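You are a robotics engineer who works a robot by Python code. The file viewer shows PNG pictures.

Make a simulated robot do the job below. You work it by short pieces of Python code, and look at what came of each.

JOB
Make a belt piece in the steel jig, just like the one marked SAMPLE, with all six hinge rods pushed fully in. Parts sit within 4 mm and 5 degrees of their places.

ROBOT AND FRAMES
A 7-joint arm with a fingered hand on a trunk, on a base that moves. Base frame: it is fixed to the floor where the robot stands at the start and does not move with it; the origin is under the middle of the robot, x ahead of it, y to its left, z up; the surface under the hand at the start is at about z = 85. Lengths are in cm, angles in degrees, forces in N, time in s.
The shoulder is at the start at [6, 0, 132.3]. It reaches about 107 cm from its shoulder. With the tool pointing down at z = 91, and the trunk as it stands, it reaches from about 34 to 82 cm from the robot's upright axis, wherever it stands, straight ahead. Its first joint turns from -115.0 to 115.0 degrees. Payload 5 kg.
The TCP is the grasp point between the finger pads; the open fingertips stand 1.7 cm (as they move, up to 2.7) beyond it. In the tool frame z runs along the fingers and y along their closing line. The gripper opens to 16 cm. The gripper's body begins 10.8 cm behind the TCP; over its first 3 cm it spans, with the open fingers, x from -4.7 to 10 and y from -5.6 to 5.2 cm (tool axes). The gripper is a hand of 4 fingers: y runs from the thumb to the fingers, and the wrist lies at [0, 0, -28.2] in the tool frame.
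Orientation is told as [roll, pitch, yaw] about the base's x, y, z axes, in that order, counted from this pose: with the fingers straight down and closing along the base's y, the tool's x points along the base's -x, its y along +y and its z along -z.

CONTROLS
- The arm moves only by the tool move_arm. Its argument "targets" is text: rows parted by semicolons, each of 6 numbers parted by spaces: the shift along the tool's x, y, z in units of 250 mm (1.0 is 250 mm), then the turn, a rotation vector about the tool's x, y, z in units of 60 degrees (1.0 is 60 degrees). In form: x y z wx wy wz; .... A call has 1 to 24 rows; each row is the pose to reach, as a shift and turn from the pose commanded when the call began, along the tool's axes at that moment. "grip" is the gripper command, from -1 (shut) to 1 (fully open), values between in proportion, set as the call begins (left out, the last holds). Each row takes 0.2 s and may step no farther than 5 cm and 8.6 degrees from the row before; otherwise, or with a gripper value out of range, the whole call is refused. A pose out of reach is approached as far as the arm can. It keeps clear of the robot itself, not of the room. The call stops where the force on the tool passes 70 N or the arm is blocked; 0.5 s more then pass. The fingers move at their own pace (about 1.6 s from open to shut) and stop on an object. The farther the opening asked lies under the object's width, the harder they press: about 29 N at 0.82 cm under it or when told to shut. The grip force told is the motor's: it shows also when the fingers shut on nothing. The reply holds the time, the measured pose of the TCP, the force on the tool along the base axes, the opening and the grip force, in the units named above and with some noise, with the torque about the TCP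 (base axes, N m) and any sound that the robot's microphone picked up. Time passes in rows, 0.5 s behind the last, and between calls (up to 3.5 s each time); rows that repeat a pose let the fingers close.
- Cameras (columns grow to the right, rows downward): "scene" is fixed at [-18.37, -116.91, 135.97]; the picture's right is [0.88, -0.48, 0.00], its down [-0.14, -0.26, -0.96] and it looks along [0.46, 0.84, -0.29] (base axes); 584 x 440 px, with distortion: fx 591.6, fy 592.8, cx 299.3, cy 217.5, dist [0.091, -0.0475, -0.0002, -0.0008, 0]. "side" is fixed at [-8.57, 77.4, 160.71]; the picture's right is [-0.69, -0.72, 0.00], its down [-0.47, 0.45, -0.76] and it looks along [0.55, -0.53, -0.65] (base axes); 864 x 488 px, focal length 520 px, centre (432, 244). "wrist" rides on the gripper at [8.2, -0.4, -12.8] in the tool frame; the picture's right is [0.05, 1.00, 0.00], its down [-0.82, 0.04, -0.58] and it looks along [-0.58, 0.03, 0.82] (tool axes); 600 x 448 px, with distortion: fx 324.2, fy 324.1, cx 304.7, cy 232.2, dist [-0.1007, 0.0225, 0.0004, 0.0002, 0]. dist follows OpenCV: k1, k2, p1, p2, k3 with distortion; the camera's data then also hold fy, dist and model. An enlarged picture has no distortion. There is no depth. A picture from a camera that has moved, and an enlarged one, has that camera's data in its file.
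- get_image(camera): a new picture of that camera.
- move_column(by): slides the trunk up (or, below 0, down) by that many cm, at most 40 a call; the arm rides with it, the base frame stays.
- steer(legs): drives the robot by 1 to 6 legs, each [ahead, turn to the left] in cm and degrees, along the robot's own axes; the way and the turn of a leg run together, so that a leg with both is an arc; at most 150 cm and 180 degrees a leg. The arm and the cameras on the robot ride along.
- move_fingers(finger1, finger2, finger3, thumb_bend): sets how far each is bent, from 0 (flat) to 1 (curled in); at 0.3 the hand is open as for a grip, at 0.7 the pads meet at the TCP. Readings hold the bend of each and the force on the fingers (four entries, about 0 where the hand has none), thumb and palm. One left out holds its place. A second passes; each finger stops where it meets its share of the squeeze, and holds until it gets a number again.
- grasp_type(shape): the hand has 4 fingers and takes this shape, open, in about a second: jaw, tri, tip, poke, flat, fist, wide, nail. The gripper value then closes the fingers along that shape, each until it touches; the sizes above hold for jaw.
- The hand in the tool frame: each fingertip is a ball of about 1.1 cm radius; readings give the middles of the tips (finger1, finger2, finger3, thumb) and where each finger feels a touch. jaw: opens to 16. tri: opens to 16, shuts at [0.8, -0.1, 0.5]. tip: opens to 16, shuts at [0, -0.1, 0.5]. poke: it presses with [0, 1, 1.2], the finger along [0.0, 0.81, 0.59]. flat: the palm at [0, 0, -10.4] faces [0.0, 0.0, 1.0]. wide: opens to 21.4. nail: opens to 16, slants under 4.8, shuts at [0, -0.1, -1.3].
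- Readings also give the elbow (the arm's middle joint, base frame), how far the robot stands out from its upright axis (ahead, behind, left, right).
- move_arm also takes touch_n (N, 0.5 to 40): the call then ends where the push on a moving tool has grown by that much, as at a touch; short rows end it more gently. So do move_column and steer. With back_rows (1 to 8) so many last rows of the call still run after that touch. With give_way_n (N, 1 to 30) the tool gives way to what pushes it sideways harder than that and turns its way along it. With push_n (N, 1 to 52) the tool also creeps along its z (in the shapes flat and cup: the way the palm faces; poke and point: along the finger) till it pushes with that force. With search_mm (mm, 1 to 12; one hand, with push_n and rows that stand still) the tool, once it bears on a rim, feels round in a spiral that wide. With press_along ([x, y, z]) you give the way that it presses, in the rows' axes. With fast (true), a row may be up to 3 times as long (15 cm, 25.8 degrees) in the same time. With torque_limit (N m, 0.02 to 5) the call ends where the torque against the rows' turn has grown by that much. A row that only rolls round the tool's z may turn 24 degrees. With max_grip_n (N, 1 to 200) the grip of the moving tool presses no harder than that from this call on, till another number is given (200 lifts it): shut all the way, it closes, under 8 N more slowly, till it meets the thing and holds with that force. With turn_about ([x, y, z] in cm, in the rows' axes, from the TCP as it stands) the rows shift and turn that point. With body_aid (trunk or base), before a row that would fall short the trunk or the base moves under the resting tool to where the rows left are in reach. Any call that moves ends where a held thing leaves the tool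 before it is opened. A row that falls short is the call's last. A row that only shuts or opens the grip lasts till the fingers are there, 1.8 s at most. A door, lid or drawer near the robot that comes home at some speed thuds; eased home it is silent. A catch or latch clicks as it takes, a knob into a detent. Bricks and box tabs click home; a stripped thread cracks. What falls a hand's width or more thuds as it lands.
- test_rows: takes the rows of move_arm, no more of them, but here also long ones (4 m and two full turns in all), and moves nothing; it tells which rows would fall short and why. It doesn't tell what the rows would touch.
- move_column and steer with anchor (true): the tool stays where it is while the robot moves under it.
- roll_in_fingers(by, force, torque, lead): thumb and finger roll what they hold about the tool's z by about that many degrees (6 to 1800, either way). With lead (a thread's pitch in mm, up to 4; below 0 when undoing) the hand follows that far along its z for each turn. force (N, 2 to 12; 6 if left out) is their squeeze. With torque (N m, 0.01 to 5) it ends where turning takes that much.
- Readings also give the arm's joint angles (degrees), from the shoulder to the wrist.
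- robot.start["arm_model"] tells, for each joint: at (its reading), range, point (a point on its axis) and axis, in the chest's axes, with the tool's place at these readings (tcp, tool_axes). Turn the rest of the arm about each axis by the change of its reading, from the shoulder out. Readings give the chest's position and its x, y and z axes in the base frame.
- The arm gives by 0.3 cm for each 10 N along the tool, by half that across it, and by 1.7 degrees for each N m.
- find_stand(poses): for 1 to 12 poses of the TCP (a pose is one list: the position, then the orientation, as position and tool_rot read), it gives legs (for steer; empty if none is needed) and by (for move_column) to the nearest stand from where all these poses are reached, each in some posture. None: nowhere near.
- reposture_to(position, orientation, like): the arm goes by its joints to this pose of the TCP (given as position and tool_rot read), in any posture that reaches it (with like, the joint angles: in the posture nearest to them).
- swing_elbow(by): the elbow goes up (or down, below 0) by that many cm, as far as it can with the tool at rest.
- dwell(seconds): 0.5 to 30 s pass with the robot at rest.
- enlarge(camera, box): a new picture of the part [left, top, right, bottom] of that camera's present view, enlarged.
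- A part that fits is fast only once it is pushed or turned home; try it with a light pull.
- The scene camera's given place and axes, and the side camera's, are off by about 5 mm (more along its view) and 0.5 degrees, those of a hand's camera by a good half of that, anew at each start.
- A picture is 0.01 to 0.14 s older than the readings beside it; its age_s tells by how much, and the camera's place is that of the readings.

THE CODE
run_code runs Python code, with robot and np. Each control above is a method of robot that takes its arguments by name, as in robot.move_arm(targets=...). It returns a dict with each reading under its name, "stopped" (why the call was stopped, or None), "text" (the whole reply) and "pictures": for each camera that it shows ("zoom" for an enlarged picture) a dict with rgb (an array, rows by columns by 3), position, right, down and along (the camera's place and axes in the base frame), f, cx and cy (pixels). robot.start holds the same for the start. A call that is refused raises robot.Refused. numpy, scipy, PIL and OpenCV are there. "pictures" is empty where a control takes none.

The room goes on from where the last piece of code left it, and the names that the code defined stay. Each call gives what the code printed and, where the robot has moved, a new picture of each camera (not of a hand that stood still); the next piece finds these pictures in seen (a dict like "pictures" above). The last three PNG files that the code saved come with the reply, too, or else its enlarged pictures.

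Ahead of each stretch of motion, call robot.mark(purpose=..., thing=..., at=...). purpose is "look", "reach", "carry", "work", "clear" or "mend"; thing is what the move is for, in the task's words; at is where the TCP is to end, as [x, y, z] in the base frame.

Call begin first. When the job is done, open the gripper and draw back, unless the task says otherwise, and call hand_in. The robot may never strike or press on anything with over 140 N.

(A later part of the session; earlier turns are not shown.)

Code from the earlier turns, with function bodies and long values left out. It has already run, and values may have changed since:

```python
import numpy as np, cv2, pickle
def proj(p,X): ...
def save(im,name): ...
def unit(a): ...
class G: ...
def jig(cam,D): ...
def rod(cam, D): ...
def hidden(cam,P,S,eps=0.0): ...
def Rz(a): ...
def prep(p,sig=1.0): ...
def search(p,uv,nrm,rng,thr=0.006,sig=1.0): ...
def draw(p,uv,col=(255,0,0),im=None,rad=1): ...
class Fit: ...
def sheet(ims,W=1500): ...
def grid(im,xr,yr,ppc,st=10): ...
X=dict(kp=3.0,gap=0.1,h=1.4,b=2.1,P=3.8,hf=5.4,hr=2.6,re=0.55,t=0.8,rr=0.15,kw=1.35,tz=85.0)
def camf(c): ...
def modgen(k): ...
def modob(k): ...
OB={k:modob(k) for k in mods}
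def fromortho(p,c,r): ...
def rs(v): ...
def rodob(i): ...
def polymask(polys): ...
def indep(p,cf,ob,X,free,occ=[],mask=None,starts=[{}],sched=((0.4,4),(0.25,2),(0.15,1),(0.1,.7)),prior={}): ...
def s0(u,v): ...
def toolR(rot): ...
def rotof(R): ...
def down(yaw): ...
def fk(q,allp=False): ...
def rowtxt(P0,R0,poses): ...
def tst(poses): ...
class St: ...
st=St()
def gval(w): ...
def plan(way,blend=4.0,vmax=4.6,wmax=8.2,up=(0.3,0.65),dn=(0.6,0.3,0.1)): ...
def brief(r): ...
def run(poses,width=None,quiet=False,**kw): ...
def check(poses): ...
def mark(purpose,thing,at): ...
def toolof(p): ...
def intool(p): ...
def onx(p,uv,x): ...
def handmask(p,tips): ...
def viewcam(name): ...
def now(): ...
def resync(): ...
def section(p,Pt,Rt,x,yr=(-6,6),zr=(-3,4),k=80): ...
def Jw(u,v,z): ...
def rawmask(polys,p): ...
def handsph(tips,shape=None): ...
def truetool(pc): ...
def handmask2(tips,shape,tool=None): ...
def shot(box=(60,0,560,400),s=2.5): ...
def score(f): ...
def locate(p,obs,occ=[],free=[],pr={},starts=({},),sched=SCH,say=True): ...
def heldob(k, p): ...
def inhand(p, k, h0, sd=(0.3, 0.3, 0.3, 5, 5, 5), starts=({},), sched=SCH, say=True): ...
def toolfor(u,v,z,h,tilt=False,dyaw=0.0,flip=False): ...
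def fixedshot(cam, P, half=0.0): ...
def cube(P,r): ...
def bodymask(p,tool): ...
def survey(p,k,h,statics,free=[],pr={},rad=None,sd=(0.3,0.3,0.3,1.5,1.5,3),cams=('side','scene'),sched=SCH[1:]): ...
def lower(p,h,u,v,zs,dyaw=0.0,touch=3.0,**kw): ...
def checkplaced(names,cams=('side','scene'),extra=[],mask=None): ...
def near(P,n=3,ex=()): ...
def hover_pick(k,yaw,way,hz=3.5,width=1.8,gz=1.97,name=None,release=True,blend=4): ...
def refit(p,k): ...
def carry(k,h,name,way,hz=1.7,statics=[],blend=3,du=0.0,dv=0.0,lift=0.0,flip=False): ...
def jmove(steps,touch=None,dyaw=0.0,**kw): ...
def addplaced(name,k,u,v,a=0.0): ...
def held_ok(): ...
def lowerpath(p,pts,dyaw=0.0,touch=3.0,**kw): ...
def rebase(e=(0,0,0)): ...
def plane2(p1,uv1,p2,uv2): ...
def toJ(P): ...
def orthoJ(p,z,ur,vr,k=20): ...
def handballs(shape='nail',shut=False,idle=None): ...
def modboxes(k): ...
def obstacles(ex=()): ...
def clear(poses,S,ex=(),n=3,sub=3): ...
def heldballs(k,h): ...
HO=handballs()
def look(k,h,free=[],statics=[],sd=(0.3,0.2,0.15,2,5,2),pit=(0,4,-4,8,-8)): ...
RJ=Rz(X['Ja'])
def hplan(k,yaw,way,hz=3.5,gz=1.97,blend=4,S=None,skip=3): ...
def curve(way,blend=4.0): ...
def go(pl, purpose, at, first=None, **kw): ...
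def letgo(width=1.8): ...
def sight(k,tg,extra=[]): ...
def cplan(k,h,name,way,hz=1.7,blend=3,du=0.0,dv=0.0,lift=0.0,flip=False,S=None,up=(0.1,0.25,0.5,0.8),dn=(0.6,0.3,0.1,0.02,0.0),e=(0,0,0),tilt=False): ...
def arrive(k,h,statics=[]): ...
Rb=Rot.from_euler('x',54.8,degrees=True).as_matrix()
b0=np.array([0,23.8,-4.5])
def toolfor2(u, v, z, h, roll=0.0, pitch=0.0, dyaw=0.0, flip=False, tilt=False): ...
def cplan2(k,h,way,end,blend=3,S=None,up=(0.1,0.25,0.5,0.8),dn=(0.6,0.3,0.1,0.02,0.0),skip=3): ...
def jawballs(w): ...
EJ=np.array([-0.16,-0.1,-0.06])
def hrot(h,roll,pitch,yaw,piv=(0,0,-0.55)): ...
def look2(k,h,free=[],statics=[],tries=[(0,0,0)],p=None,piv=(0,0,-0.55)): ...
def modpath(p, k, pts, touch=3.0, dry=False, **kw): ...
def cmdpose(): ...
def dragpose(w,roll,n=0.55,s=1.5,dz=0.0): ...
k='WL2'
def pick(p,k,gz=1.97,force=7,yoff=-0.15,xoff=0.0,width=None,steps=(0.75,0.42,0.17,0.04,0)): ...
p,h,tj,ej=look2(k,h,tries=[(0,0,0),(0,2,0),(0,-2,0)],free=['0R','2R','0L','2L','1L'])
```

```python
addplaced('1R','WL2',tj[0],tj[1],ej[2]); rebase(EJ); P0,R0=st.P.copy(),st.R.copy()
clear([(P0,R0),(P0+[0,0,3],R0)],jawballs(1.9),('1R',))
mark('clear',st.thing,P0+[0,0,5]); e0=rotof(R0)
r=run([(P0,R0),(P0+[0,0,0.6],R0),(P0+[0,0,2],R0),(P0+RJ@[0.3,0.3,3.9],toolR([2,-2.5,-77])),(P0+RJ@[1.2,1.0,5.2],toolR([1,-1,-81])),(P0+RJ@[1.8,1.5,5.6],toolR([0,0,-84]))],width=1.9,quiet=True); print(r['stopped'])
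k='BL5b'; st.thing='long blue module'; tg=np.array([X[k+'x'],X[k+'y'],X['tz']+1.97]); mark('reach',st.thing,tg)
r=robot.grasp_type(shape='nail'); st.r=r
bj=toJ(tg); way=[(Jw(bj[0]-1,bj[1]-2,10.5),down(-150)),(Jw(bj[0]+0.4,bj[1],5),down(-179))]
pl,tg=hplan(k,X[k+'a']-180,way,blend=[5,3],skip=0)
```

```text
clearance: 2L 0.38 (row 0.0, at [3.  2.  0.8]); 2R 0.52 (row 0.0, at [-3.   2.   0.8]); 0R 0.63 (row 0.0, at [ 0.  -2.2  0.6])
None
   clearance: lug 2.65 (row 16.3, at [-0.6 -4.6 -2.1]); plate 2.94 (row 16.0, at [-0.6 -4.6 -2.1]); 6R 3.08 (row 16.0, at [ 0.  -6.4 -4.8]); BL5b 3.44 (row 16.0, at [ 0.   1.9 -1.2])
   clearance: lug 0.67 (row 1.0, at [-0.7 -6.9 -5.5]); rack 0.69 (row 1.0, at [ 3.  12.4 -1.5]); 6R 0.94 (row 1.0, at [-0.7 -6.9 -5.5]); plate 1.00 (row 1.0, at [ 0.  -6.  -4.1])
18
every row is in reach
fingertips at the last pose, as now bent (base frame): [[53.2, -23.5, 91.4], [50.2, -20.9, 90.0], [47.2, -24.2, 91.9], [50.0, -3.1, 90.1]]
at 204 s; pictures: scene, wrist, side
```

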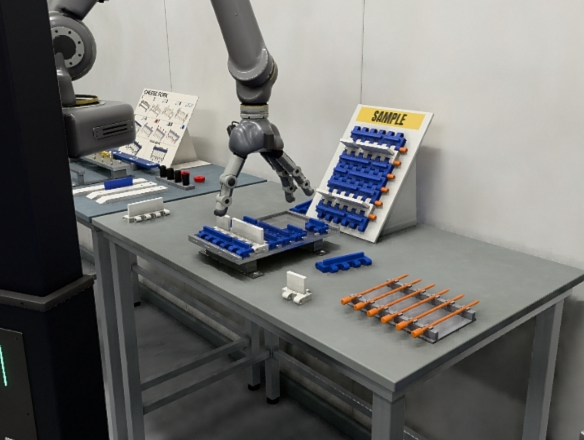

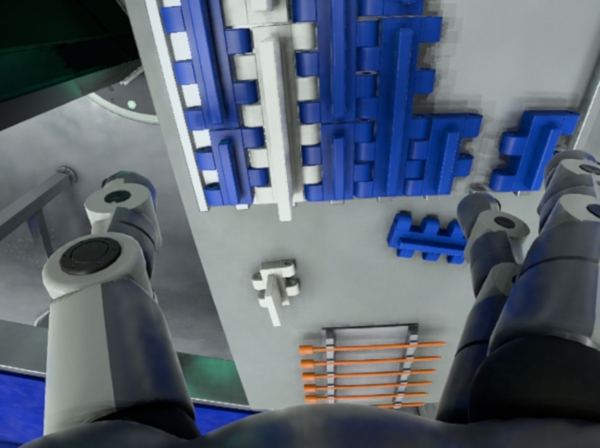

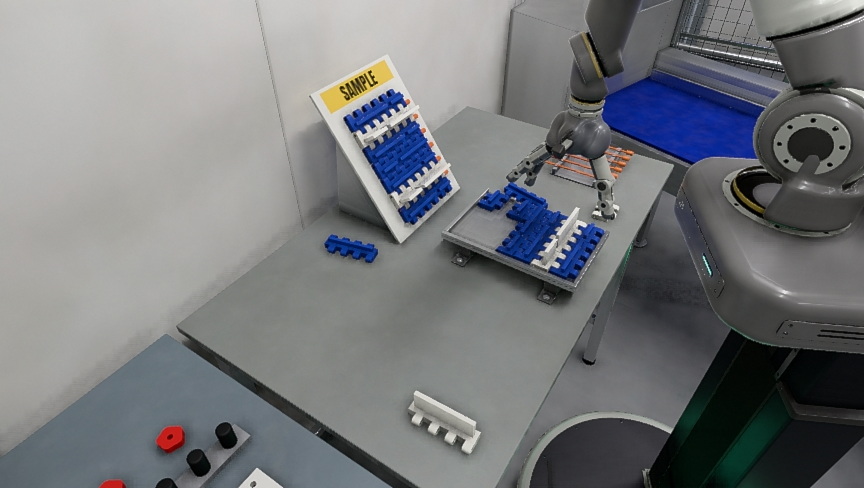

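```python
r=go(pl,'reach',tg,width=1.6)
p=sight(k,tg,[OB['J'],OB['4R'],OB['6R']]); checkplaced(['0L','0R','1L','1R','2L','2R','3L','3R','4R']);
```

```text
t 207.8 stop None | pos [50.17, -12.01, 90.71] [0.4, -0.1, -179.6] | cmd [ 50.03 -12.15  90.53] [   0.      0.   -179.59] 
   F [0.6, -1.0, -0.2] T [-0.03, -0.01, 0.0] w 1.64 gf 0.0 ff [0.1, 0.0, 0.0, 0.1, 0.1, 0.0] 
   tips [[3.0, 12.56, -1.55], [0.02, 1.83, -1.15], [-3.07, 12.43, -1.57], [-0.03, -2.09, -1.43]] q [29.8, 63.1, -39.4, 98.8, 46.1, 47.9, 15.3]
    joints allow a turn about the tool's z of : [180.0, -270.0]
w81 tool [ 49.718 -11.945  90.676] [   0.31    -0.075 -179.557] | minus cmd [-0.316  0.209  0.151] [ 0.31  -0.075  0.036] | minus reading [-0.452  0.065 -0.034]
   BL5b 147/148 0.49; WS2 91/91 0.37; J 97/102 0.45; 4R 3/3 1.11; 6R 38/39 1.04
  placed 0L du 0.019 dv -0.118 yaw -0.19 ['204/205 0.42', '123/126 0.55']
  placed 0R du -0.005 dv -0.085 yaw -0.39 ['104/105 0.52', '85/87 0.65']
  placed 1L du -0.004 dv -0.118 yaw -0.79 ['96/100 0.57', '58/65 0.94']
  placed 1R du 0.044 dv 0.009 yaw 0.05 ['147/149 0.37', '108/119 0.69']
  placed 2L du 0.071 dv 0.038 yaw 0.14 ['168/168 0.37', '7/7 0.66']
  placed 2R du 0.060 dv 0.026 yaw 0.19 ['83/83 0.35', '59/61 0.62']
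  placed 3L du -0.018 dv 0.047 yaw 0.26 ['98/100 0.36', '33/33 0.56']
  placed 3R du -0.003 dv 0.002 yaw -0.15 ['168/172 0.32', '89/91 0.48']
  placed 4R du 0.053 dv -0.060 yaw -0.11 ['105/106 0.43', '72/74 0.44']
at 208 s; pictures: scene, wrist, side, z1.png, z2.png
```

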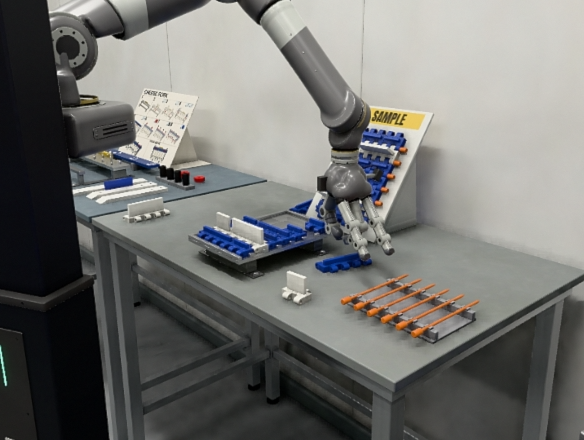

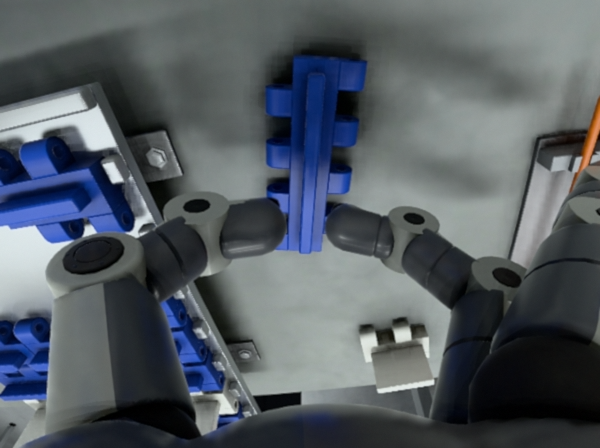

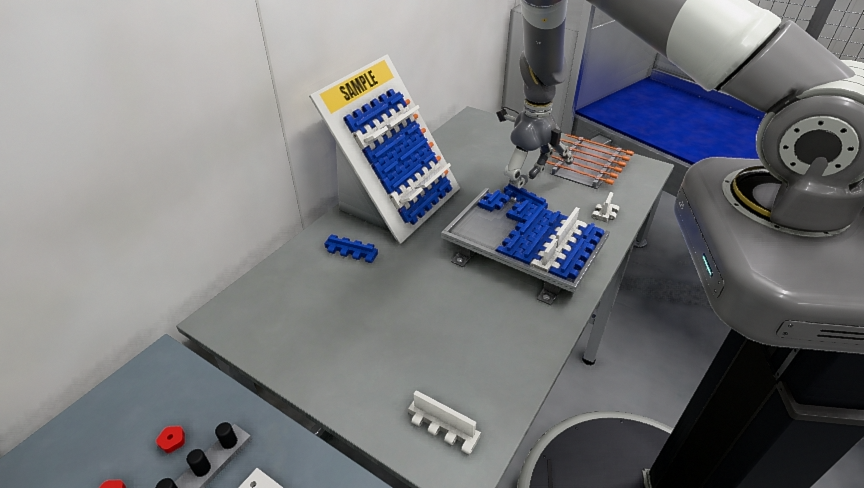

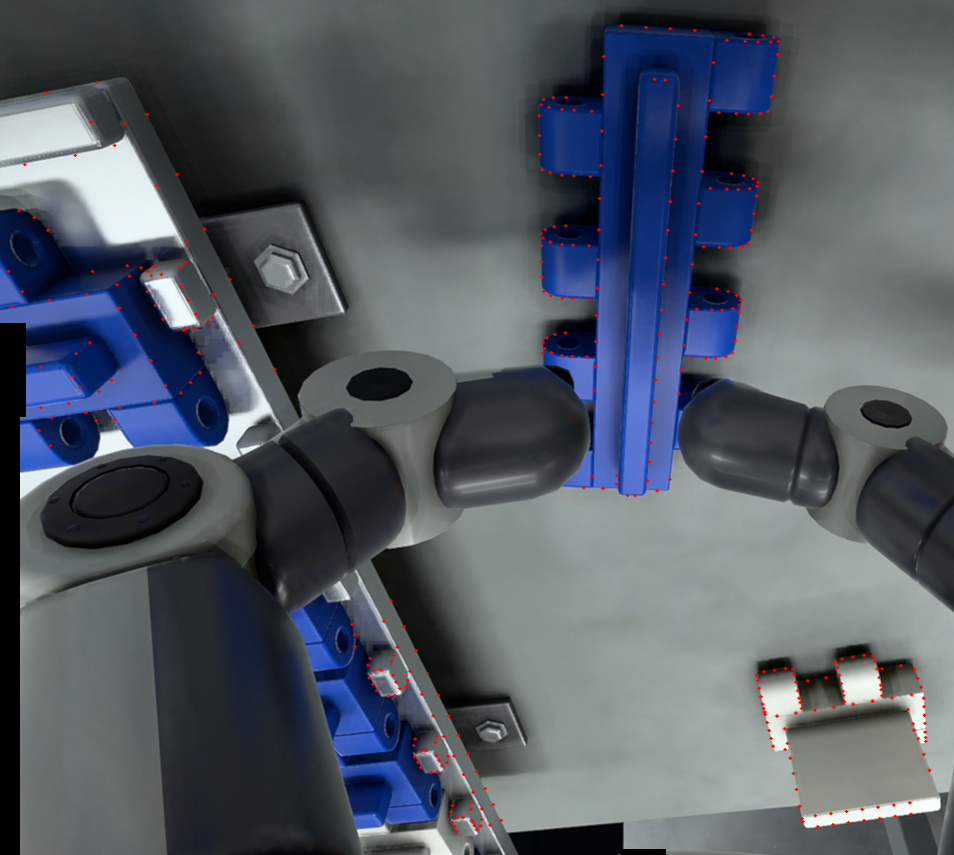

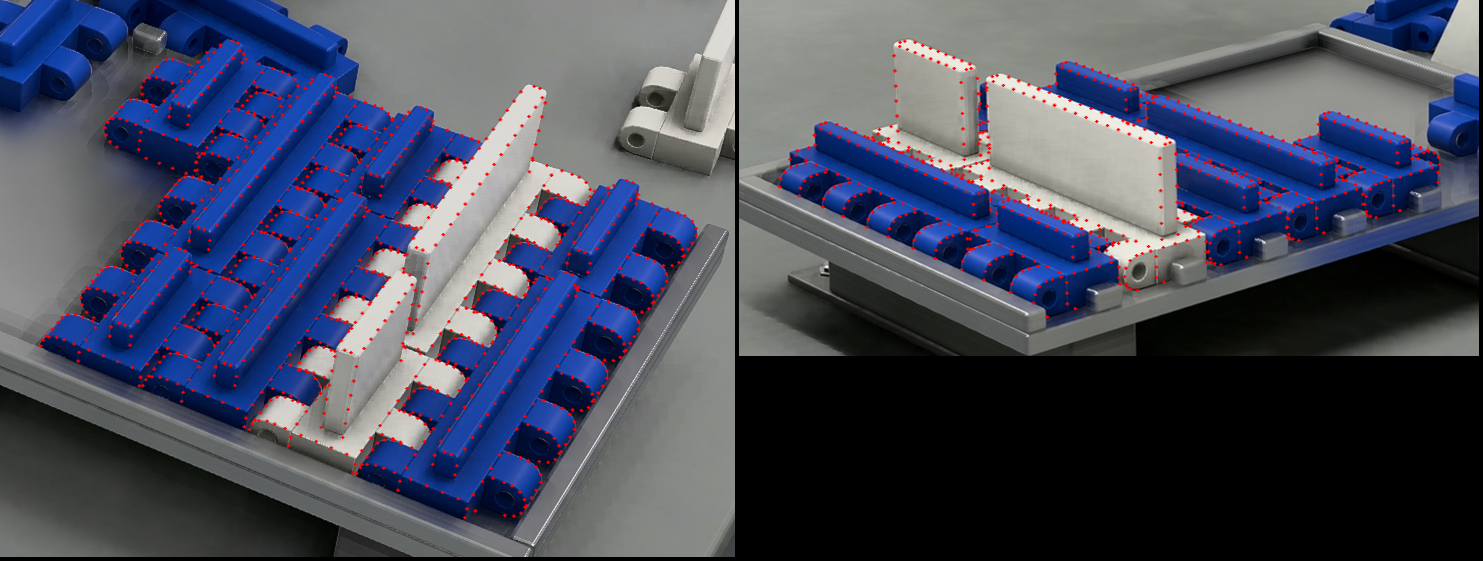

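```python
h=pick(p,k,xoff=-0.15); print(held_ok())
```

```text
w81 tool [ 49.707 -11.946  90.671] [   0.32    -0.079 -179.558] | minus cmd [-0.327  0.209  0.145] [ 0.32  -0.079  0.035] | minus reading [-0.463  0.064 -0.039]
   BL5b 147/147 0.50; WS2 91/91 0.35; J 99/102 0.49; 4R 3/3 1.01; 6R 39/39 0.72
t 210.7 stop None | pos [50.2, -12.46, 86.95] [-0.4, -0.4, -179.6] | cmd [ 49.88 -12.31  87.03] [   0.     0.  -179.6] 
   F [0.9, -1.4, 1.0] T [-0.01, 0.0, 0.0] w 0.14 gf 6.8 ff [0.0, 5.3, 0.0, 0.0, 5.3, 0.0] 
   tips [[3.0, 11.48, -0.6], [0.01, 0.9, -1.24], [-3.01, 11.33, -0.61], [0.08, -1.53, -1.36]] q [32.4, 67.2, -36.8, 95.9, 48.6, 46.3, 14.3]
    mean force : [-0.2, 0.04, 0.82]
    touch : [None, [-0.04, 0.19, -0.27], None, [0.04, -0.61, -0.27]]
    joints allow a turn about the tool's z of : [180.0, -270.0]
w82 in hand [-0.251 -0.2   -1.855  0.118  0.074 -0.026] sd [0.019 0.011 0.034 0.339 0.317 0.104] 134 / 134 0.95 px
True
at 211 s; pictures: scene, wrist, side, z1.png
```

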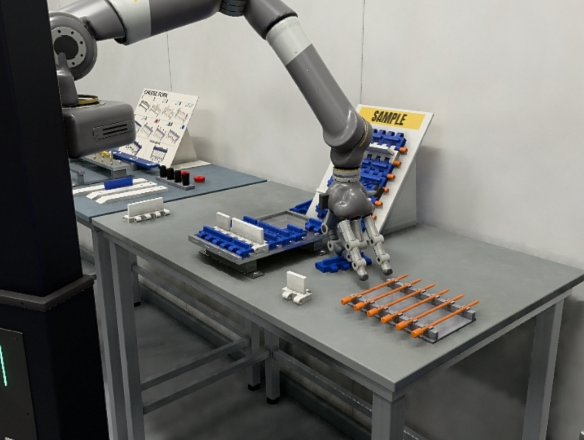

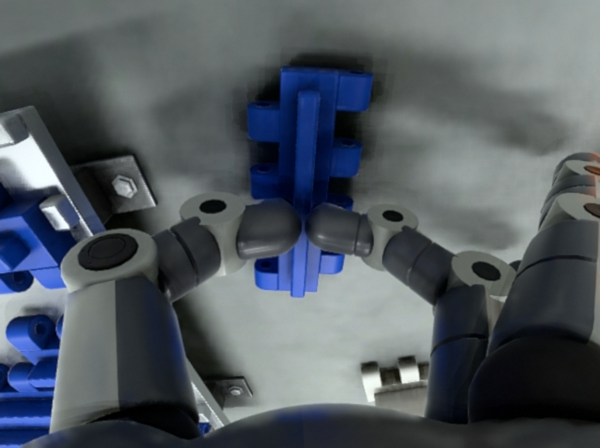

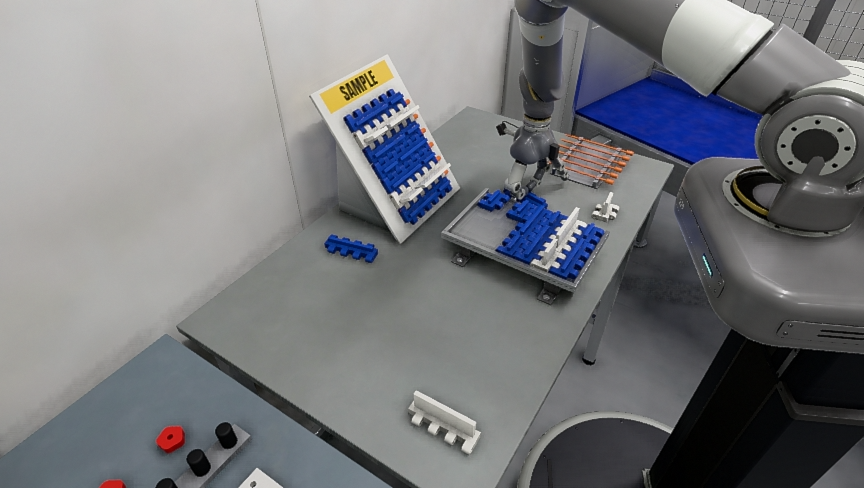

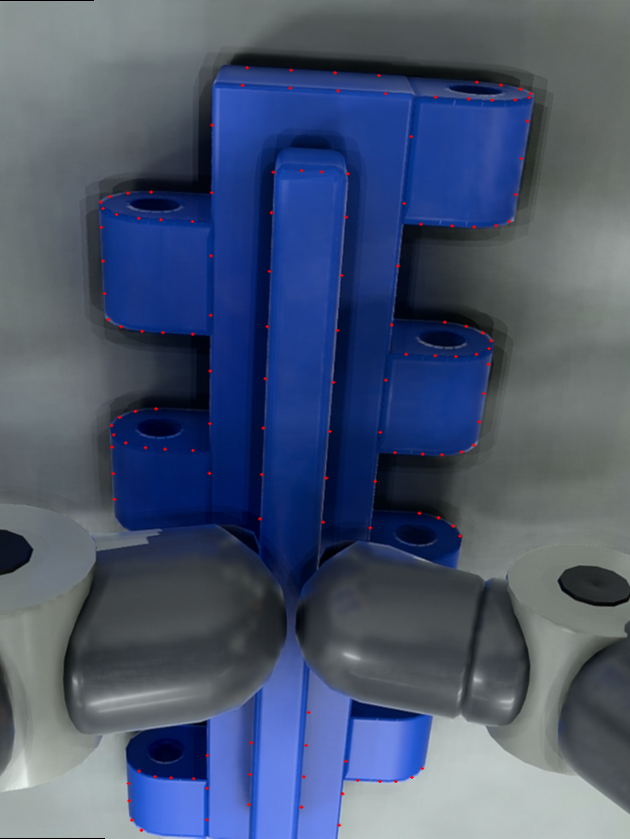

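```python
r=robot.move_fingers(finger1=0,finger3=0); st.r=r; print(r['bend'],r['finger forces'])
rebase(EJ); P0=st.P.copy()
Ph,Rh_=toolfor2(-3.04,3.98,1.6,h)
way=[(P0+RJ@[0.5,0,9],st.R),(Jw(9,4.5,9.5),down(-135)),(Ph+RJ@[-0.3,0.5,4],Rh_)]
pl,ok=cplan2(k,h,way,(Ph,Rh_),blend=[3,6,3]); print(ok)
if ok:
    r=go(pl,'carry',Ph-[0,0,1.5]); print(held_ok()); p,h,tj,ej=look2(k,h,tries=[(0,0,0),(0,3,0),(0,-3,0)],free=['3L','3R','4R'],piv=(0,-0.2,0.25))
```

```text
[0.08, 0.75, 0.04, 0.86] [0.0, 6.4, 0.0, 0.0, 5.6, 0.0]
   clearance: rail 1.09 (row 16.0, at [-3.   9.5  0.4]); 3R 1.68 (row 16.0, at [ 0.  -2.8 -1.8]); 3L 1.77 (row 16.0, at [ 0.  -2.8 -1.8])
   clearance: 4R 2.81 (row 11.0, at [-5.1 -0.2  1.2]); 3R 3.14 (row 11.0, at [-5.1 -2.1  1.2]); 3L 3.39 (row 11.0, at [ 1.6 -2.1  1.2])
21 rows every row is in reach
True
t 215.9 stop None | pos [42.05, 7.51, 93.43] [0.4, 0.1, -77.4] | cmd [41.77  7.22 93.45] [  0.     0.   -77.23] 
   F [-0.3, 0.3, -0.3] T [-0.01, -0.01, -0.01] w 12.09 gf 5.3 ff [0.0, 5.4, 0.0, 0.1, 5.3, 0.1] 
   tips [[3.03, 11.72, -0.76], [0.01, 0.9, -1.24], [-2.96, 12.22, -1.2], [0.08, -1.53, -1.36]] q [27.2, 43.1, -13.2, 122.1, 26.1, 20.5, -45.3]
    touch : [None, [0.01, 0.12, -0.28], None, [0.04, -0.65, -0.25]]
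    joints allow a turn about the tool's z of : [270.0, -200.0]
True
w83 tool [41.855  7.409 93.332] [  0.371   0.115 -77.325] minus cmd [ 0.081  0.184 -0.12 ] minus reading [-0.195 -0.101 -0.098]
   in hand [-0.25  -0.23  -1.907  0.284 -0.068 -0.113] 
   in jig [-3.205  4.083  1.428] [ 0.654  0.047 -0.184]
   w83 held 143/143 0.48; w83 J 102/104 0.72; w83 0L 52/54 0.57; w83 2R 16/16 1.10; w83 2L 112/113 0.75; w83 3L 110/110 0.78; w83 3R 78/80 0.56; w83 4R 90/91 0.42; w83 6R 79/79 0.50; w83 1L 82/82 0.55; w83 1R 37/39 0.68; side held 142/146 0.55; side 3L 86/90 0.40; side 3R 52/52 0.50; side 4R 31/31 0.51; scene held 90/91 0.52; scene 3L 33/33 0.73; scene 3R 91/91 0.55; scene 4R 72/74 0.47
    3L du -0.027 dv 0.046 yaw 0.25
    3R du -0.003 dv 0.007 yaw -0.17
    4R du 0.046 dv -0.060 yaw -0.18
at 216 s; pictures: scene, wrist, side
```

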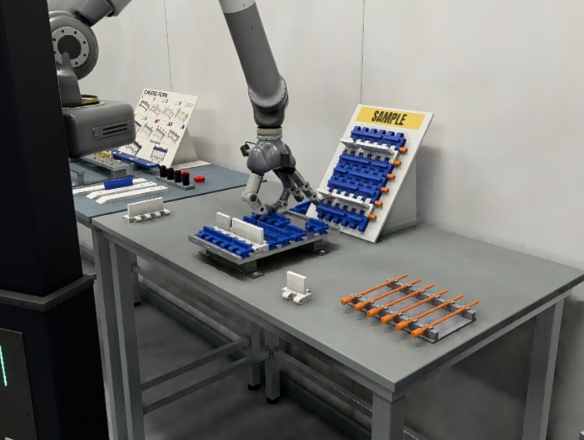

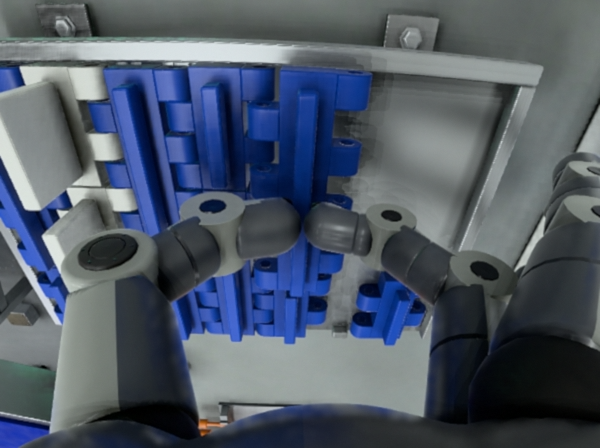

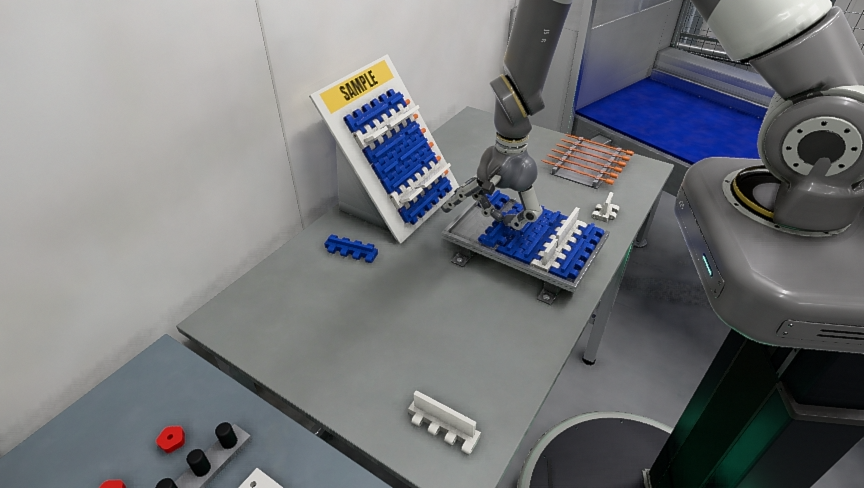

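```python
r=lowerpath(p,[(-3.08,4.04,1.45),(-3.03,4.0,1.45)],touch=3)
p,h,tj,ej=look2(k,h,piv=(0,-0.2,0.25))
```

```text
t 216.8 stop None | pos [41.98, 7.25, 93.3] [0.0, -0.2, -77.0] | cmd [41.81  7.22 93.35] [  0.37   0.11 -77.14] 
   F [-1.2, -0.4, -0.7] T [0.02, 0.03, -0.04] w 12.09 gf 5.5 ff [0.0, 5.5, 0.1, 0.1, 5.3, 0.0] 
   tips [[3.03, 11.72, -0.76], [0.01, 0.9, -1.24], [-2.96, 12.22, -1.2], [0.08, -1.53, -1.36]] q [27.0, 43.2, -13.5, 122.1, 25.7, 20.5, -45.3]
    touch : [None, [-0.03, 0.01, -0.24], None, [0.08, -0.74, -0.26]]
    joints allow a turn about the tool's z of : [270.0, -200.0]
w84 tool [41.784  7.196 93.331] [  0.257  -0.089 -77.013] minus cmd [-0.029 -0.025 -0.024] minus reading [-0.196 -0.054  0.031]
   in hand [-0.244 -0.233 -1.916  0.175 -0.116 -0.091] 
   in jig [-2.999  3.958  1.417] [ 0.432 -0.205  0.15 ]
   w84 held 143/143 0.60; w84 J 103/105 0.54; w84 0L 51/55 0.52; w84 2R 16/16 1.15; w84 2L 114/114 0.72; w84 3L 107/107 0.66; w84 3R 75/77 0.55; w84 4R 85/86 0.41; w84 6R 75/75 0.45; w84 1L 82/82 0.62; w84 1R 36/40 0.67; side held 138/146 0.64; scene held 88/90 0.56
at 217 s; pictures: scene, wrist, side, z1.png
```

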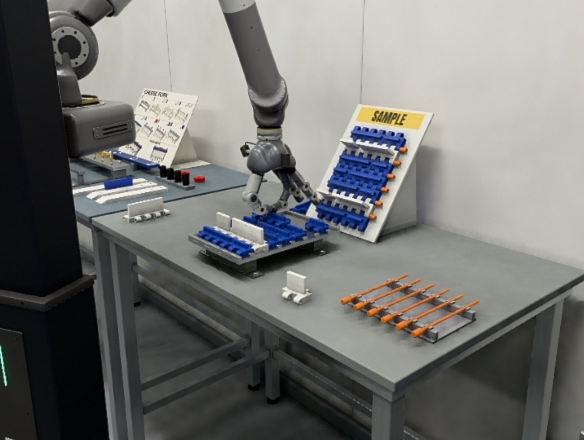

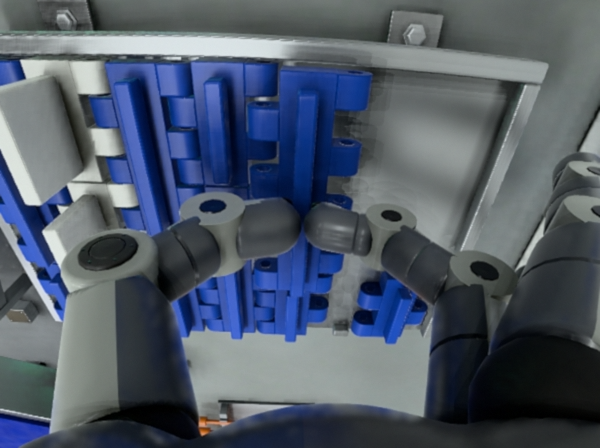

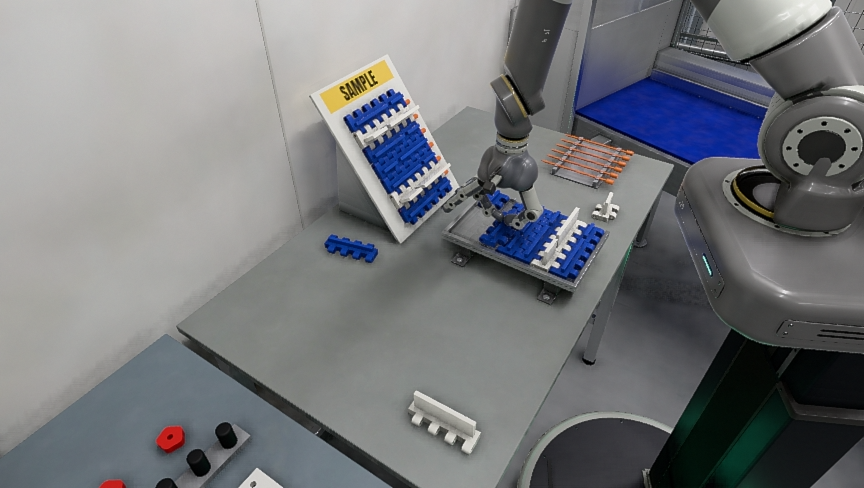

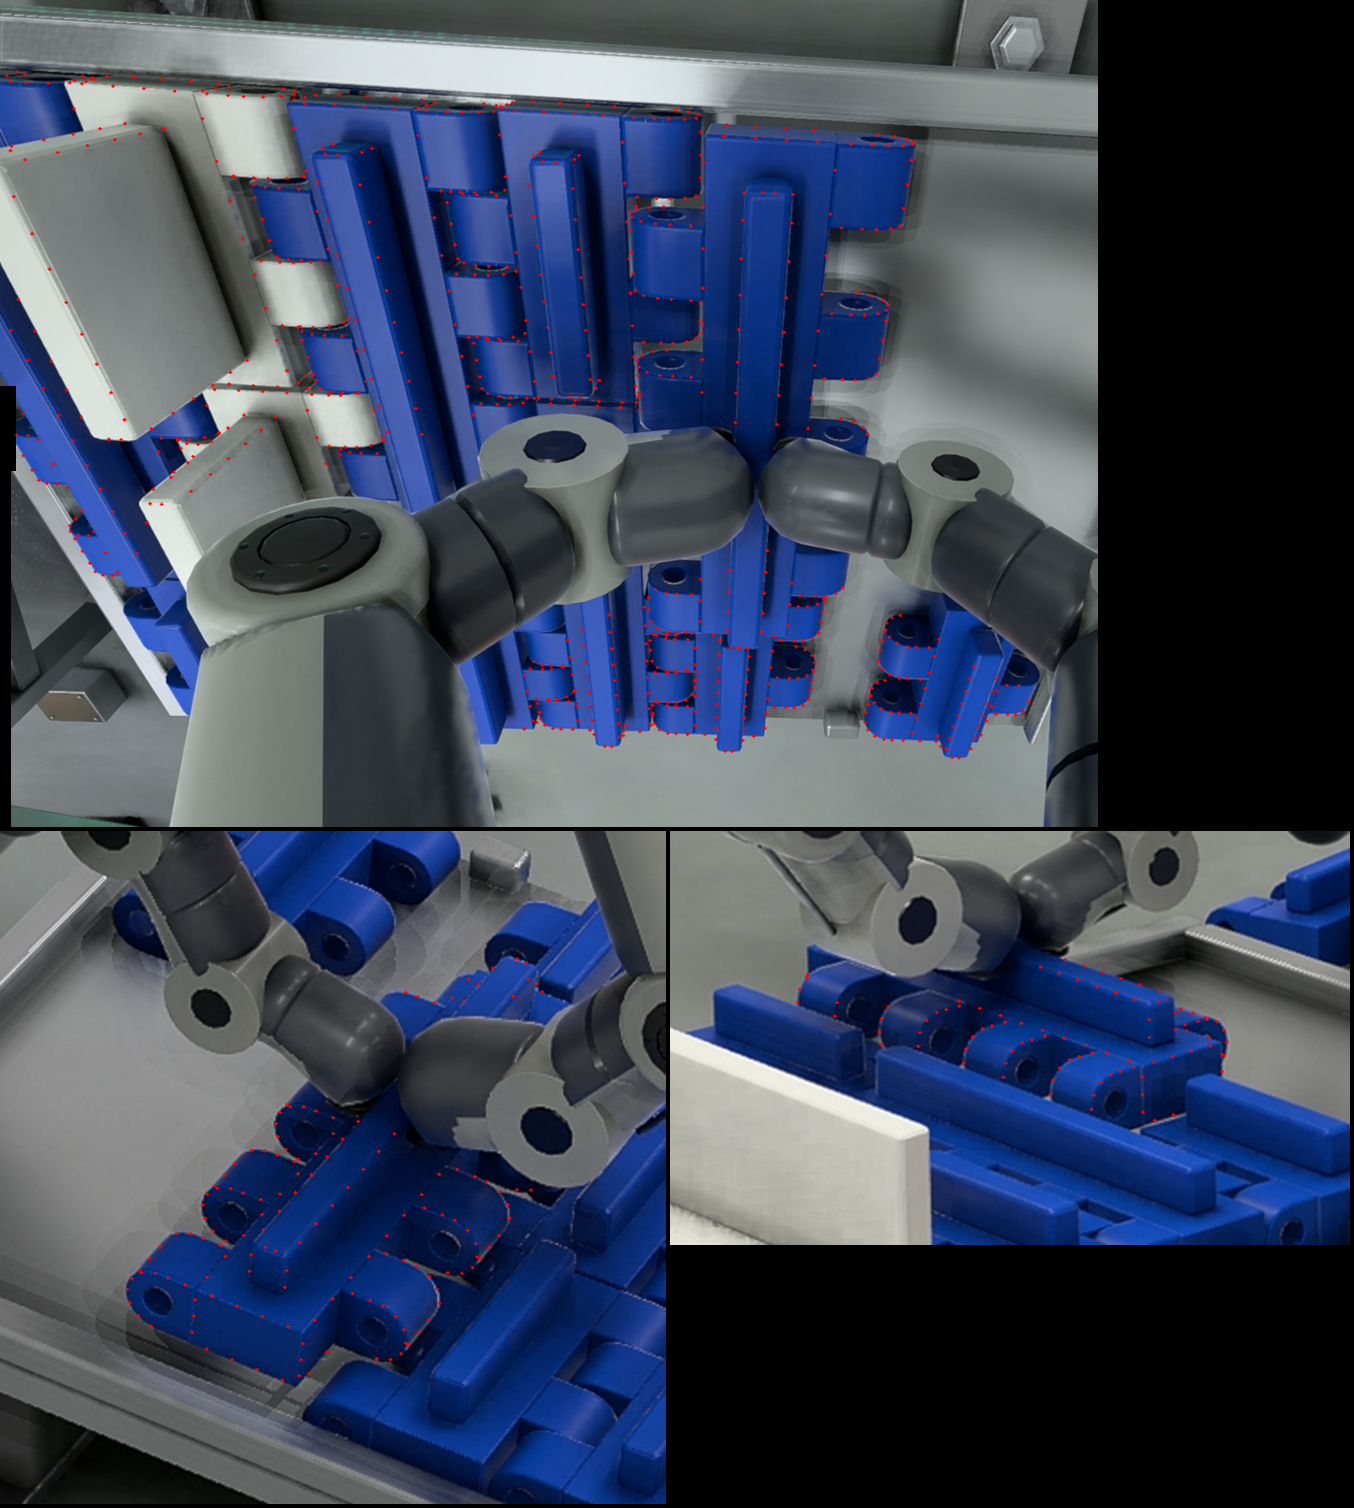

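```python
r=lowerpath(p,[(-3.01,3.95,1.2),(-2.96,3.93,1.0),(-2.96,3.9,0.65),(-2.98,3.85,0.3),(-2.98,3.81,0.09)],touch=3)
p,h,tj,ej=look2(k,h,tries=[(0,0,0),(0,4,0),(0,-4,0),(0,8,0),(0,-8,0)],free=['3L','3R','4R'],piv=(0,-0.2,0.25))
```

```text
t 218.2 stop None | pos [41.56, 7.22, 92.18] [0.0, -0.2, -76.9] | cmd [41.64  7.14 92.  ] [  0.26  -0.09 -77.16] 
   F [0.3, 0.4, -0.3] T [-0.01, -0.01, 0.01] w 12.09 gf 6.1 ff [0.0, 5.4, 0.1, 0.0, 5.4, 0.1] 
   tips [[3.03, 11.72, -0.76], [0.01, 0.9, -1.24], [-2.96, 12.22, -1.2], [0.08, -1.53, -1.36]] q [28.3, 44.8, -12.1, 122.0, 26.8, 18.5, -45.6]
    touch : [None, [0.02, 0.14, -0.23], None, [0.13, -0.67, -0.22]]
    joints allow a turn about the tool's z of : [270.0, -200.0]
w85 tool [41.51   7.124 92.014] [  0.141  -0.133 -77.026] minus cmd [-0.133 -0.02   0.01 ] minus reading [-0.05  -0.096 -0.166]
   in hand [-0.255 -0.201 -1.893  1.019 -0.118 -0.077] 
   in jig [-2.999  3.703  0.124] [ 1.16  -0.251  0.151]
   w85 held 135/135 0.61; w85 J 94/95 0.58; w85 0L 37/38 0.47; w85 2R 22/22 0.91; w85 2L 95/95 1.46; w85 3L 100/100 1.29; w85 3R 93/93 0.63; w85 4R 93/94 0.59; w85 6R 83/83 0.55; w85 1L 71/72 0.83; w85 1R 31/34 0.68; side held 117/118 0.50; side 3L 84/89 0.46; side 3R 23/23 0.52; side 4R 47/47 0.45; scene held 39/42 0.43; scene 3L 17/18 0.49; scene 3R 84/87 0.52; scene 4R 71/74 0.50
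    3L du -0.026 dv -0.064 yaw 0.34
    3R du -0.012 dv -0.018 yaw 0.00
    4R du 0.042 dv -0.057 yaw -0.20
at 218 s; pictures: scene, wrist, side
```

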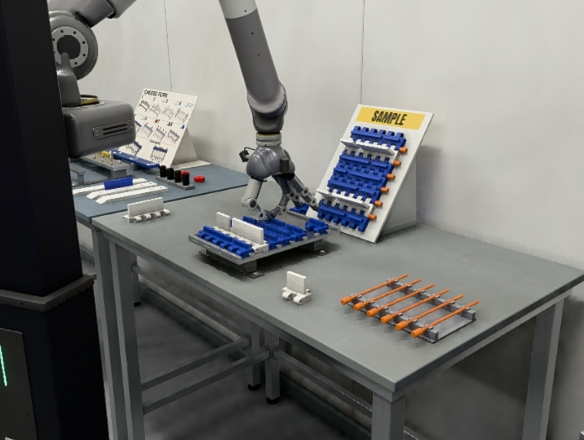

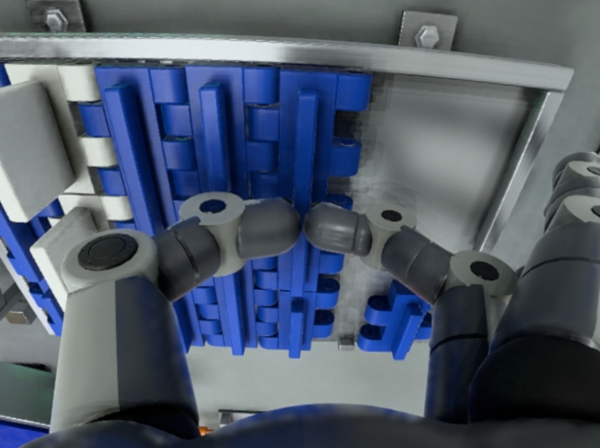

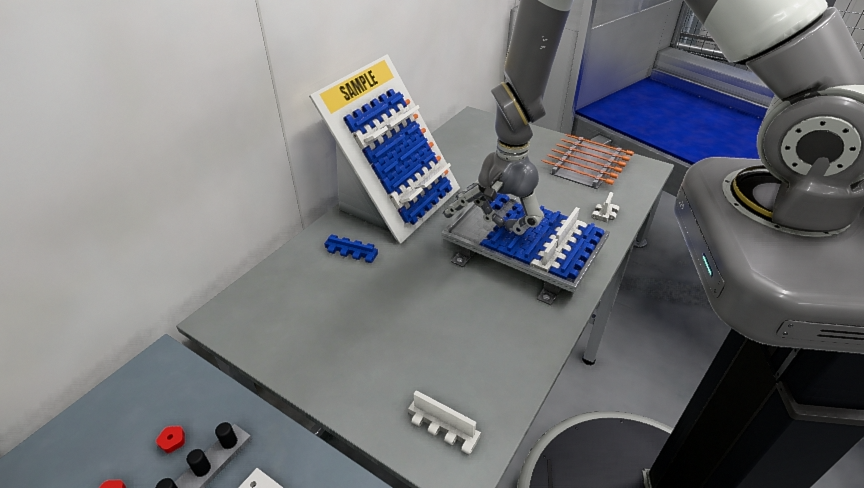

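```python
addplaced('4L','BL5b',tj[0],tj[1],ej[2]); rebase(EJ)
k='BL1'; bj=toJ(np.array([X[k+'x'],X[k+'y'],X['tz']+1.97]))
way=[(st.P+RJ@[-0.5,0,7],st.R),(Jw(-21,15,8),down(-5)),(Jw(bj[0]-3.5,bj[1]-1.5,4.5),down(25))]
pl,tg=hplan(k,X[k+'a'],way,hz=3.0,blend=[4,9,3])
```

```text
clearance: board -0.81 (row 13.3, at [ 0.7 -6.9 -5.5]); wedge 1.96 (row 15.0, at [ 0.7 -6.9 -5.5]); BL1 2.97 (row 15.0, at [ 0.   1.9 -1.2]); sample 3.20 (row 15.0, at [ 0.7 -6.9 -5.5])
   clearance: board -0.73 (row 0.0, at [ 0.7 -6.9 -5.5]); wedge 1.96 (row 0.0, at [ 0.7 -6.9 -5.5]); table 2.07 (row 1.0, at [ 0.  -2.2 -1.4]); sample 3.20 (row 0.0, at [ 0.7 -6.9 -5.5])
20
every row is in reach
fingertips at the last pose, as now bent (base frame): [[57.5, 39.6, 91.0], [64.9, 31.2, 91.4], [62.7, 42.6, 91.4], [66.0, 29.0, 91.6]]
at 218 s; pictures: scene, wrist, side
```

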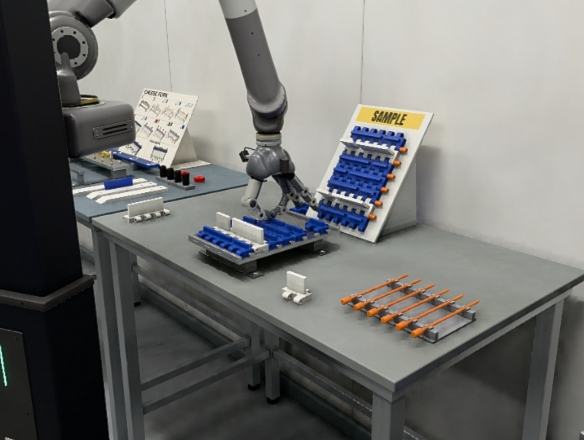

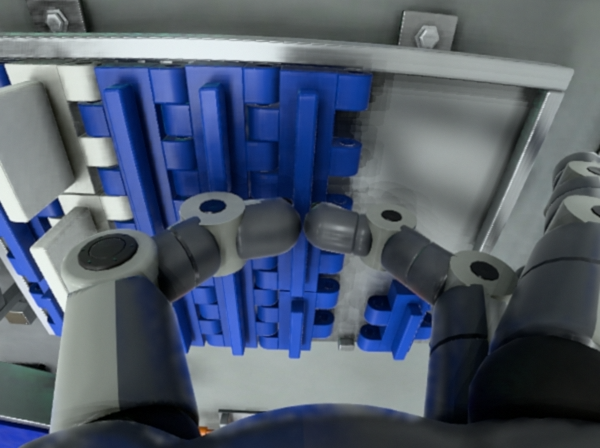

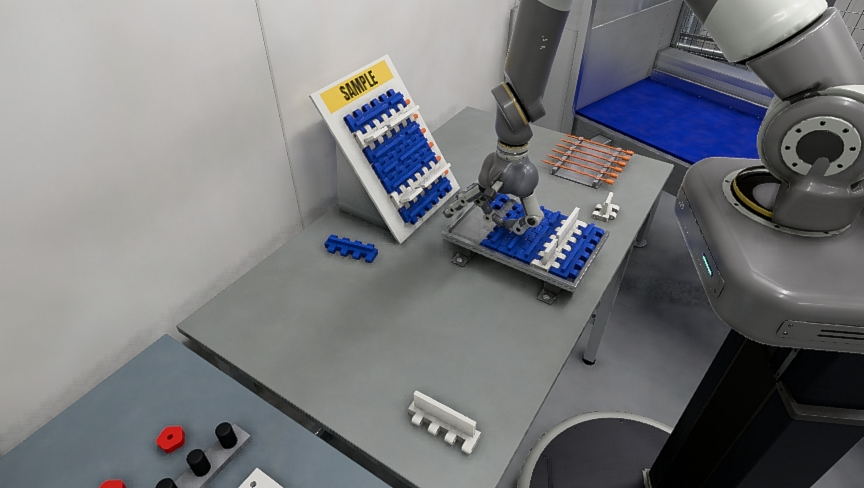

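```python
def cl1(P,R,S,names=None,ex=()):
    C=S[:,:3]@R.T+P; best=9
    for nm,c_,R_,h_ in obstacles(ex):
        if names and nm not in names: continue
        q=np.abs((C-c_)@R_)-h_; best=min(best,(np.linalg.norm(np.maximum(q,0),axis=-1)+np.minimum(q.max(-1),0)-S[:,3]).min())
    return best
Rg=down(X[k+'a']); ey=Rg[:,1]
for dz in (6,5,4,3,2,1.5,1,0.5,0):
    print(dz,['%.2f/%.2f'%(cl1(tg+[0,0,dz]+ey*o,Rg,HO,('board','wedge','sample')),cl1(tg+[0,0,dz]+ey*o,Rg,HO,('BL1',))) for o in (0,0.5,1,1.5,2,2.5,3)])
E=np.array([Jw(*(b0+Rb@[u,s,z])) for u in (-13.15,13.15) for s in np.linspace(0,36.4,12) for z in (0,-0.8)])
ims=[]
for cam in ('side','scene'):
    q=fixedshot(cam,E[:24] if cam=='side' else E[:14]); pc=q['cf'](q,X); ims.append(draw(q,proj(pc,E),rad=2))
save(sheet(ims,1800),'z1.png')
```

```text
6 ['-1.08/5.84', '-0.62/5.74', '-0.14/5.67', '0.35/5.63', '0.85/5.62', '1.34/5.62', '1.83/5.63']
5 ['-1.19/4.87', '-0.70/4.76', '-0.22/4.67', '0.27/4.63', '0.76/4.62', '1.25/4.62', '1.74/4.63']
4 ['-1.18/3.91', '-0.70/3.79', '-0.22/3.68', '0.27/3.63', '0.76/3.62', '1.24/3.62', '1.73/3.64']
3 ['-0.73/2.97', '-0.51/2.83', '-0.13/2.70', '0.31/2.63', '0.77/2.62', '1.25/2.62', '1.73/2.64']
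2 ['-0.18/2.07', '-0.08/1.90', '0.17/1.73', '0.52/1.64', '0.92/1.62', '1.35/1.62', '1.80/1.65']
1.5 ['0.10/1.65', '0.17/1.45', '0.37/1.25', '0.67/1.14', '1.04/1.12', '1.44/1.12', '1.87/1.15']
1 ['0.39/1.25', '0.43/1.02', '0.59/0.78', '0.85/0.64', '1.18/0.62', '1.56/0.62', '1.97/0.66']
0.5 ['0.62/0.91', '0.70/0.63', '0.83/0.33', '1.06/0.15', '1.35/0.12', '1.70/0.12', '2.08/0.18']
0 ['0.81/0.64', '0.97/0.29', '1.08/-0.08', '1.27/-0.33', '1.54/-0.38', '1.86/-0.38', '2.22/-0.30']
at 218 s; pictures: z1.png
```

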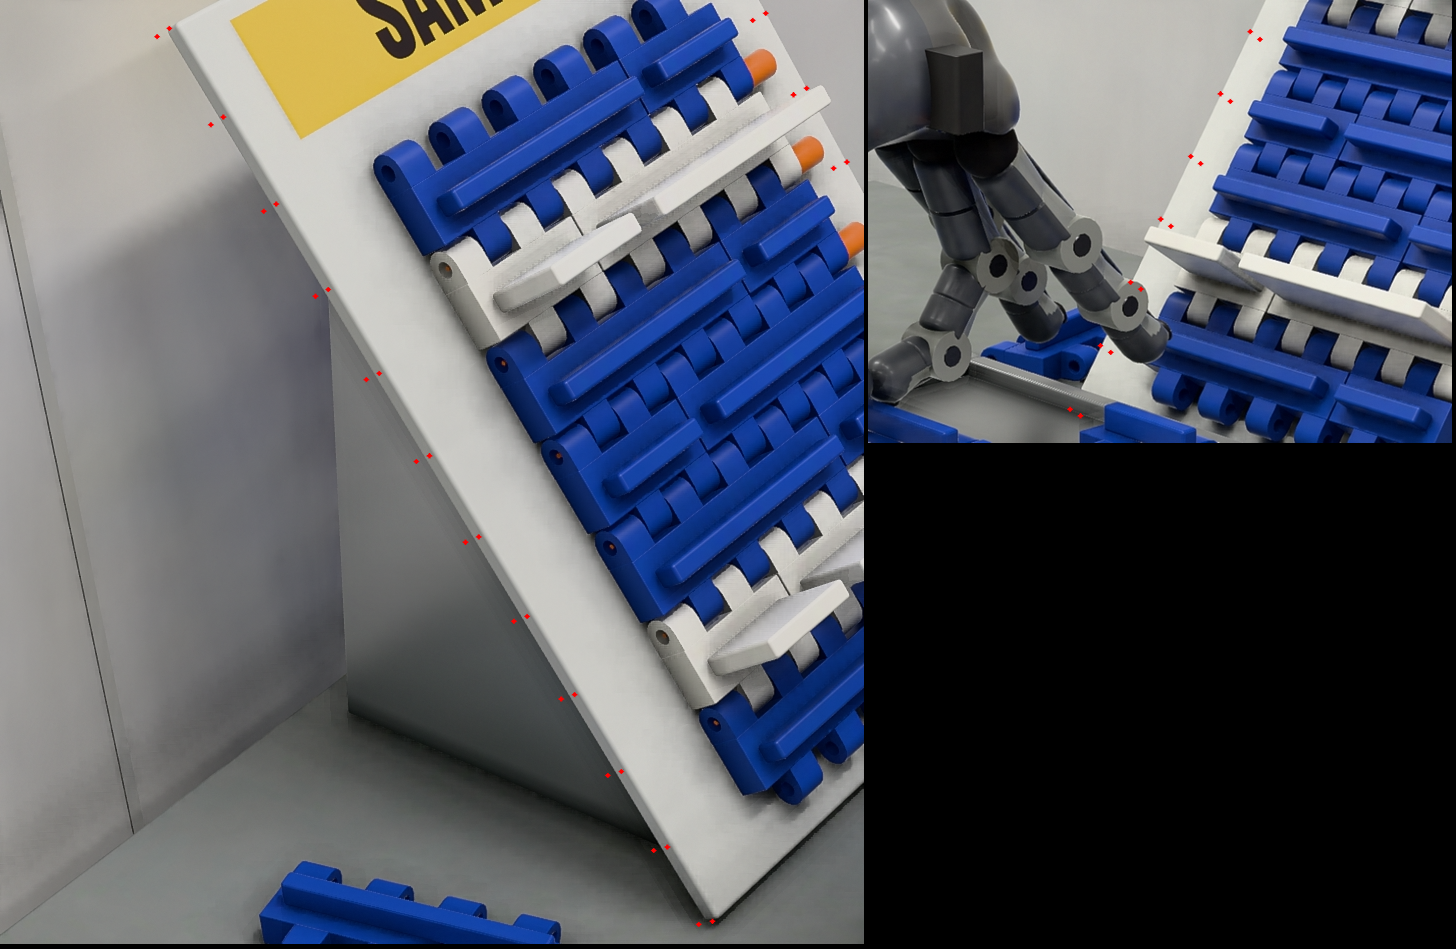

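```python
Phov=tg+[0,0,2.3]+2.5*ey
way=[(st.P+RJ@[-0.5,0,7],st.R),(Jw(-22,15,8),down(-5)),(Phov+[0,0,5]+1.0*ey,down(25)),(Phov,Rg)]
pl=plan(way,blend=[4,9,3],up=(0.2,0.5,0.8),dn=(0.6,0.3,0.1,0.02,0.0))
c1=clear(pl[2:],HO,(),n=4)
if c1>0.8 and check(pl):
    letgo(1.6); st.thing='long blue module'; r=go(pl,'reach',tg); p=sight(k,tg); refit(p,k)
    checkplaced(['0L','0R','1L','1R','2L','2R','3L','3R','4L','4R']);
```

```text
clearance: board 1.31 (row 16.0, at [ 0.7 -6.9 -5.5]); BL1 1.92 (row 16.0, at [ 0.  -2.2 -1.4]); table 4.37 (row 16.0, at [ 0.  -2.2 -1.4]); wedge 4.39 (row 16.0, at [ 0.7 -6.9 -5.5])
20 rows: every row is in reach
t 223.9 stop None | pos [64.29, 32.57, 89.34] [0.0, -0.3, 25.9] | cmd [63.74 32.63 89.33] [ 0.    0.   26.13] 
   F [0.7, 0.1, -0.1] T [0.0, 0.03, 0.03] w 1.57 gf 0.0 ff [0.0, 0.0, 0.0, 0.0, 0.1, 0.0] 
   tips [[2.95, 12.47, -1.54], [0.0, 1.75, -1.07], [-3.01, 12.46, -1.49], [0.01, -2.05, -1.43]] q [19.2, 72.2, 1.7, 58.8, -17.3, 56.9, -108.9]
    joints allow a turn about the tool's z of : [320.0, -70.0]
w86 tool [64.245 32.835 89.363] [ 0.11  -0.199 26.031] | minus cmd [0.509 0.203 0.037] [ 0.11  -0.199 -0.103] | minus reading [-0.045  0.265  0.023]
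   BL1 133/133 0.42
w86 tool [64.172 32.786 89.361] [ 0.108 -0.186 26.035] | minus cmd [0.435 0.155 0.036] [ 0.108 -0.186 -0.099] | minus reading [-0.118  0.216  0.021]
   BL1 133/133 0.42
  placed 0L du 0.020 dv -0.118 yaw -0.20 ['205/205 0.40', '123/126 0.58']
  placed 0R du -0.005 dv -0.087 yaw -0.41 ['105/105 0.54', '86/87 0.63']
  placed 1L du -0.002 dv -0.117 yaw -0.76 ['96/100 0.54', '57/65 0.83']
  placed 1R du 0.045 dv 0.006 yaw 0.13 ['146/148 0.39', '109/119 0.68']
  placed 2L du 0.073 dv -0.025 yaw 0.26 ['164/166 0.42', '6/6 0.55']
  placed 2R du 0.060 dv 0.016 yaw 0.20 ['82/83 0.36', '60/61 0.61']
  placed 3L du -0.025 dv -0.086 yaw 0.45 ['91/93 0.39', '32/32 0.55']
  placed 3R du -0.013 dv -0.046 yaw 0.26 ['148/152 0.34', '89/91 0.55']
  placed 4L du 0.015 dv -0.120 yaw 0.32 ['176/177 0.26', '75/76 0.61']
  placed 4R du 0.040 dv -0.054 yaw -0.05 ['96/96 0.41', '72/74 0.46']
at 224 s; pictures: scene, wrist, side, z1.png, z2.png
```

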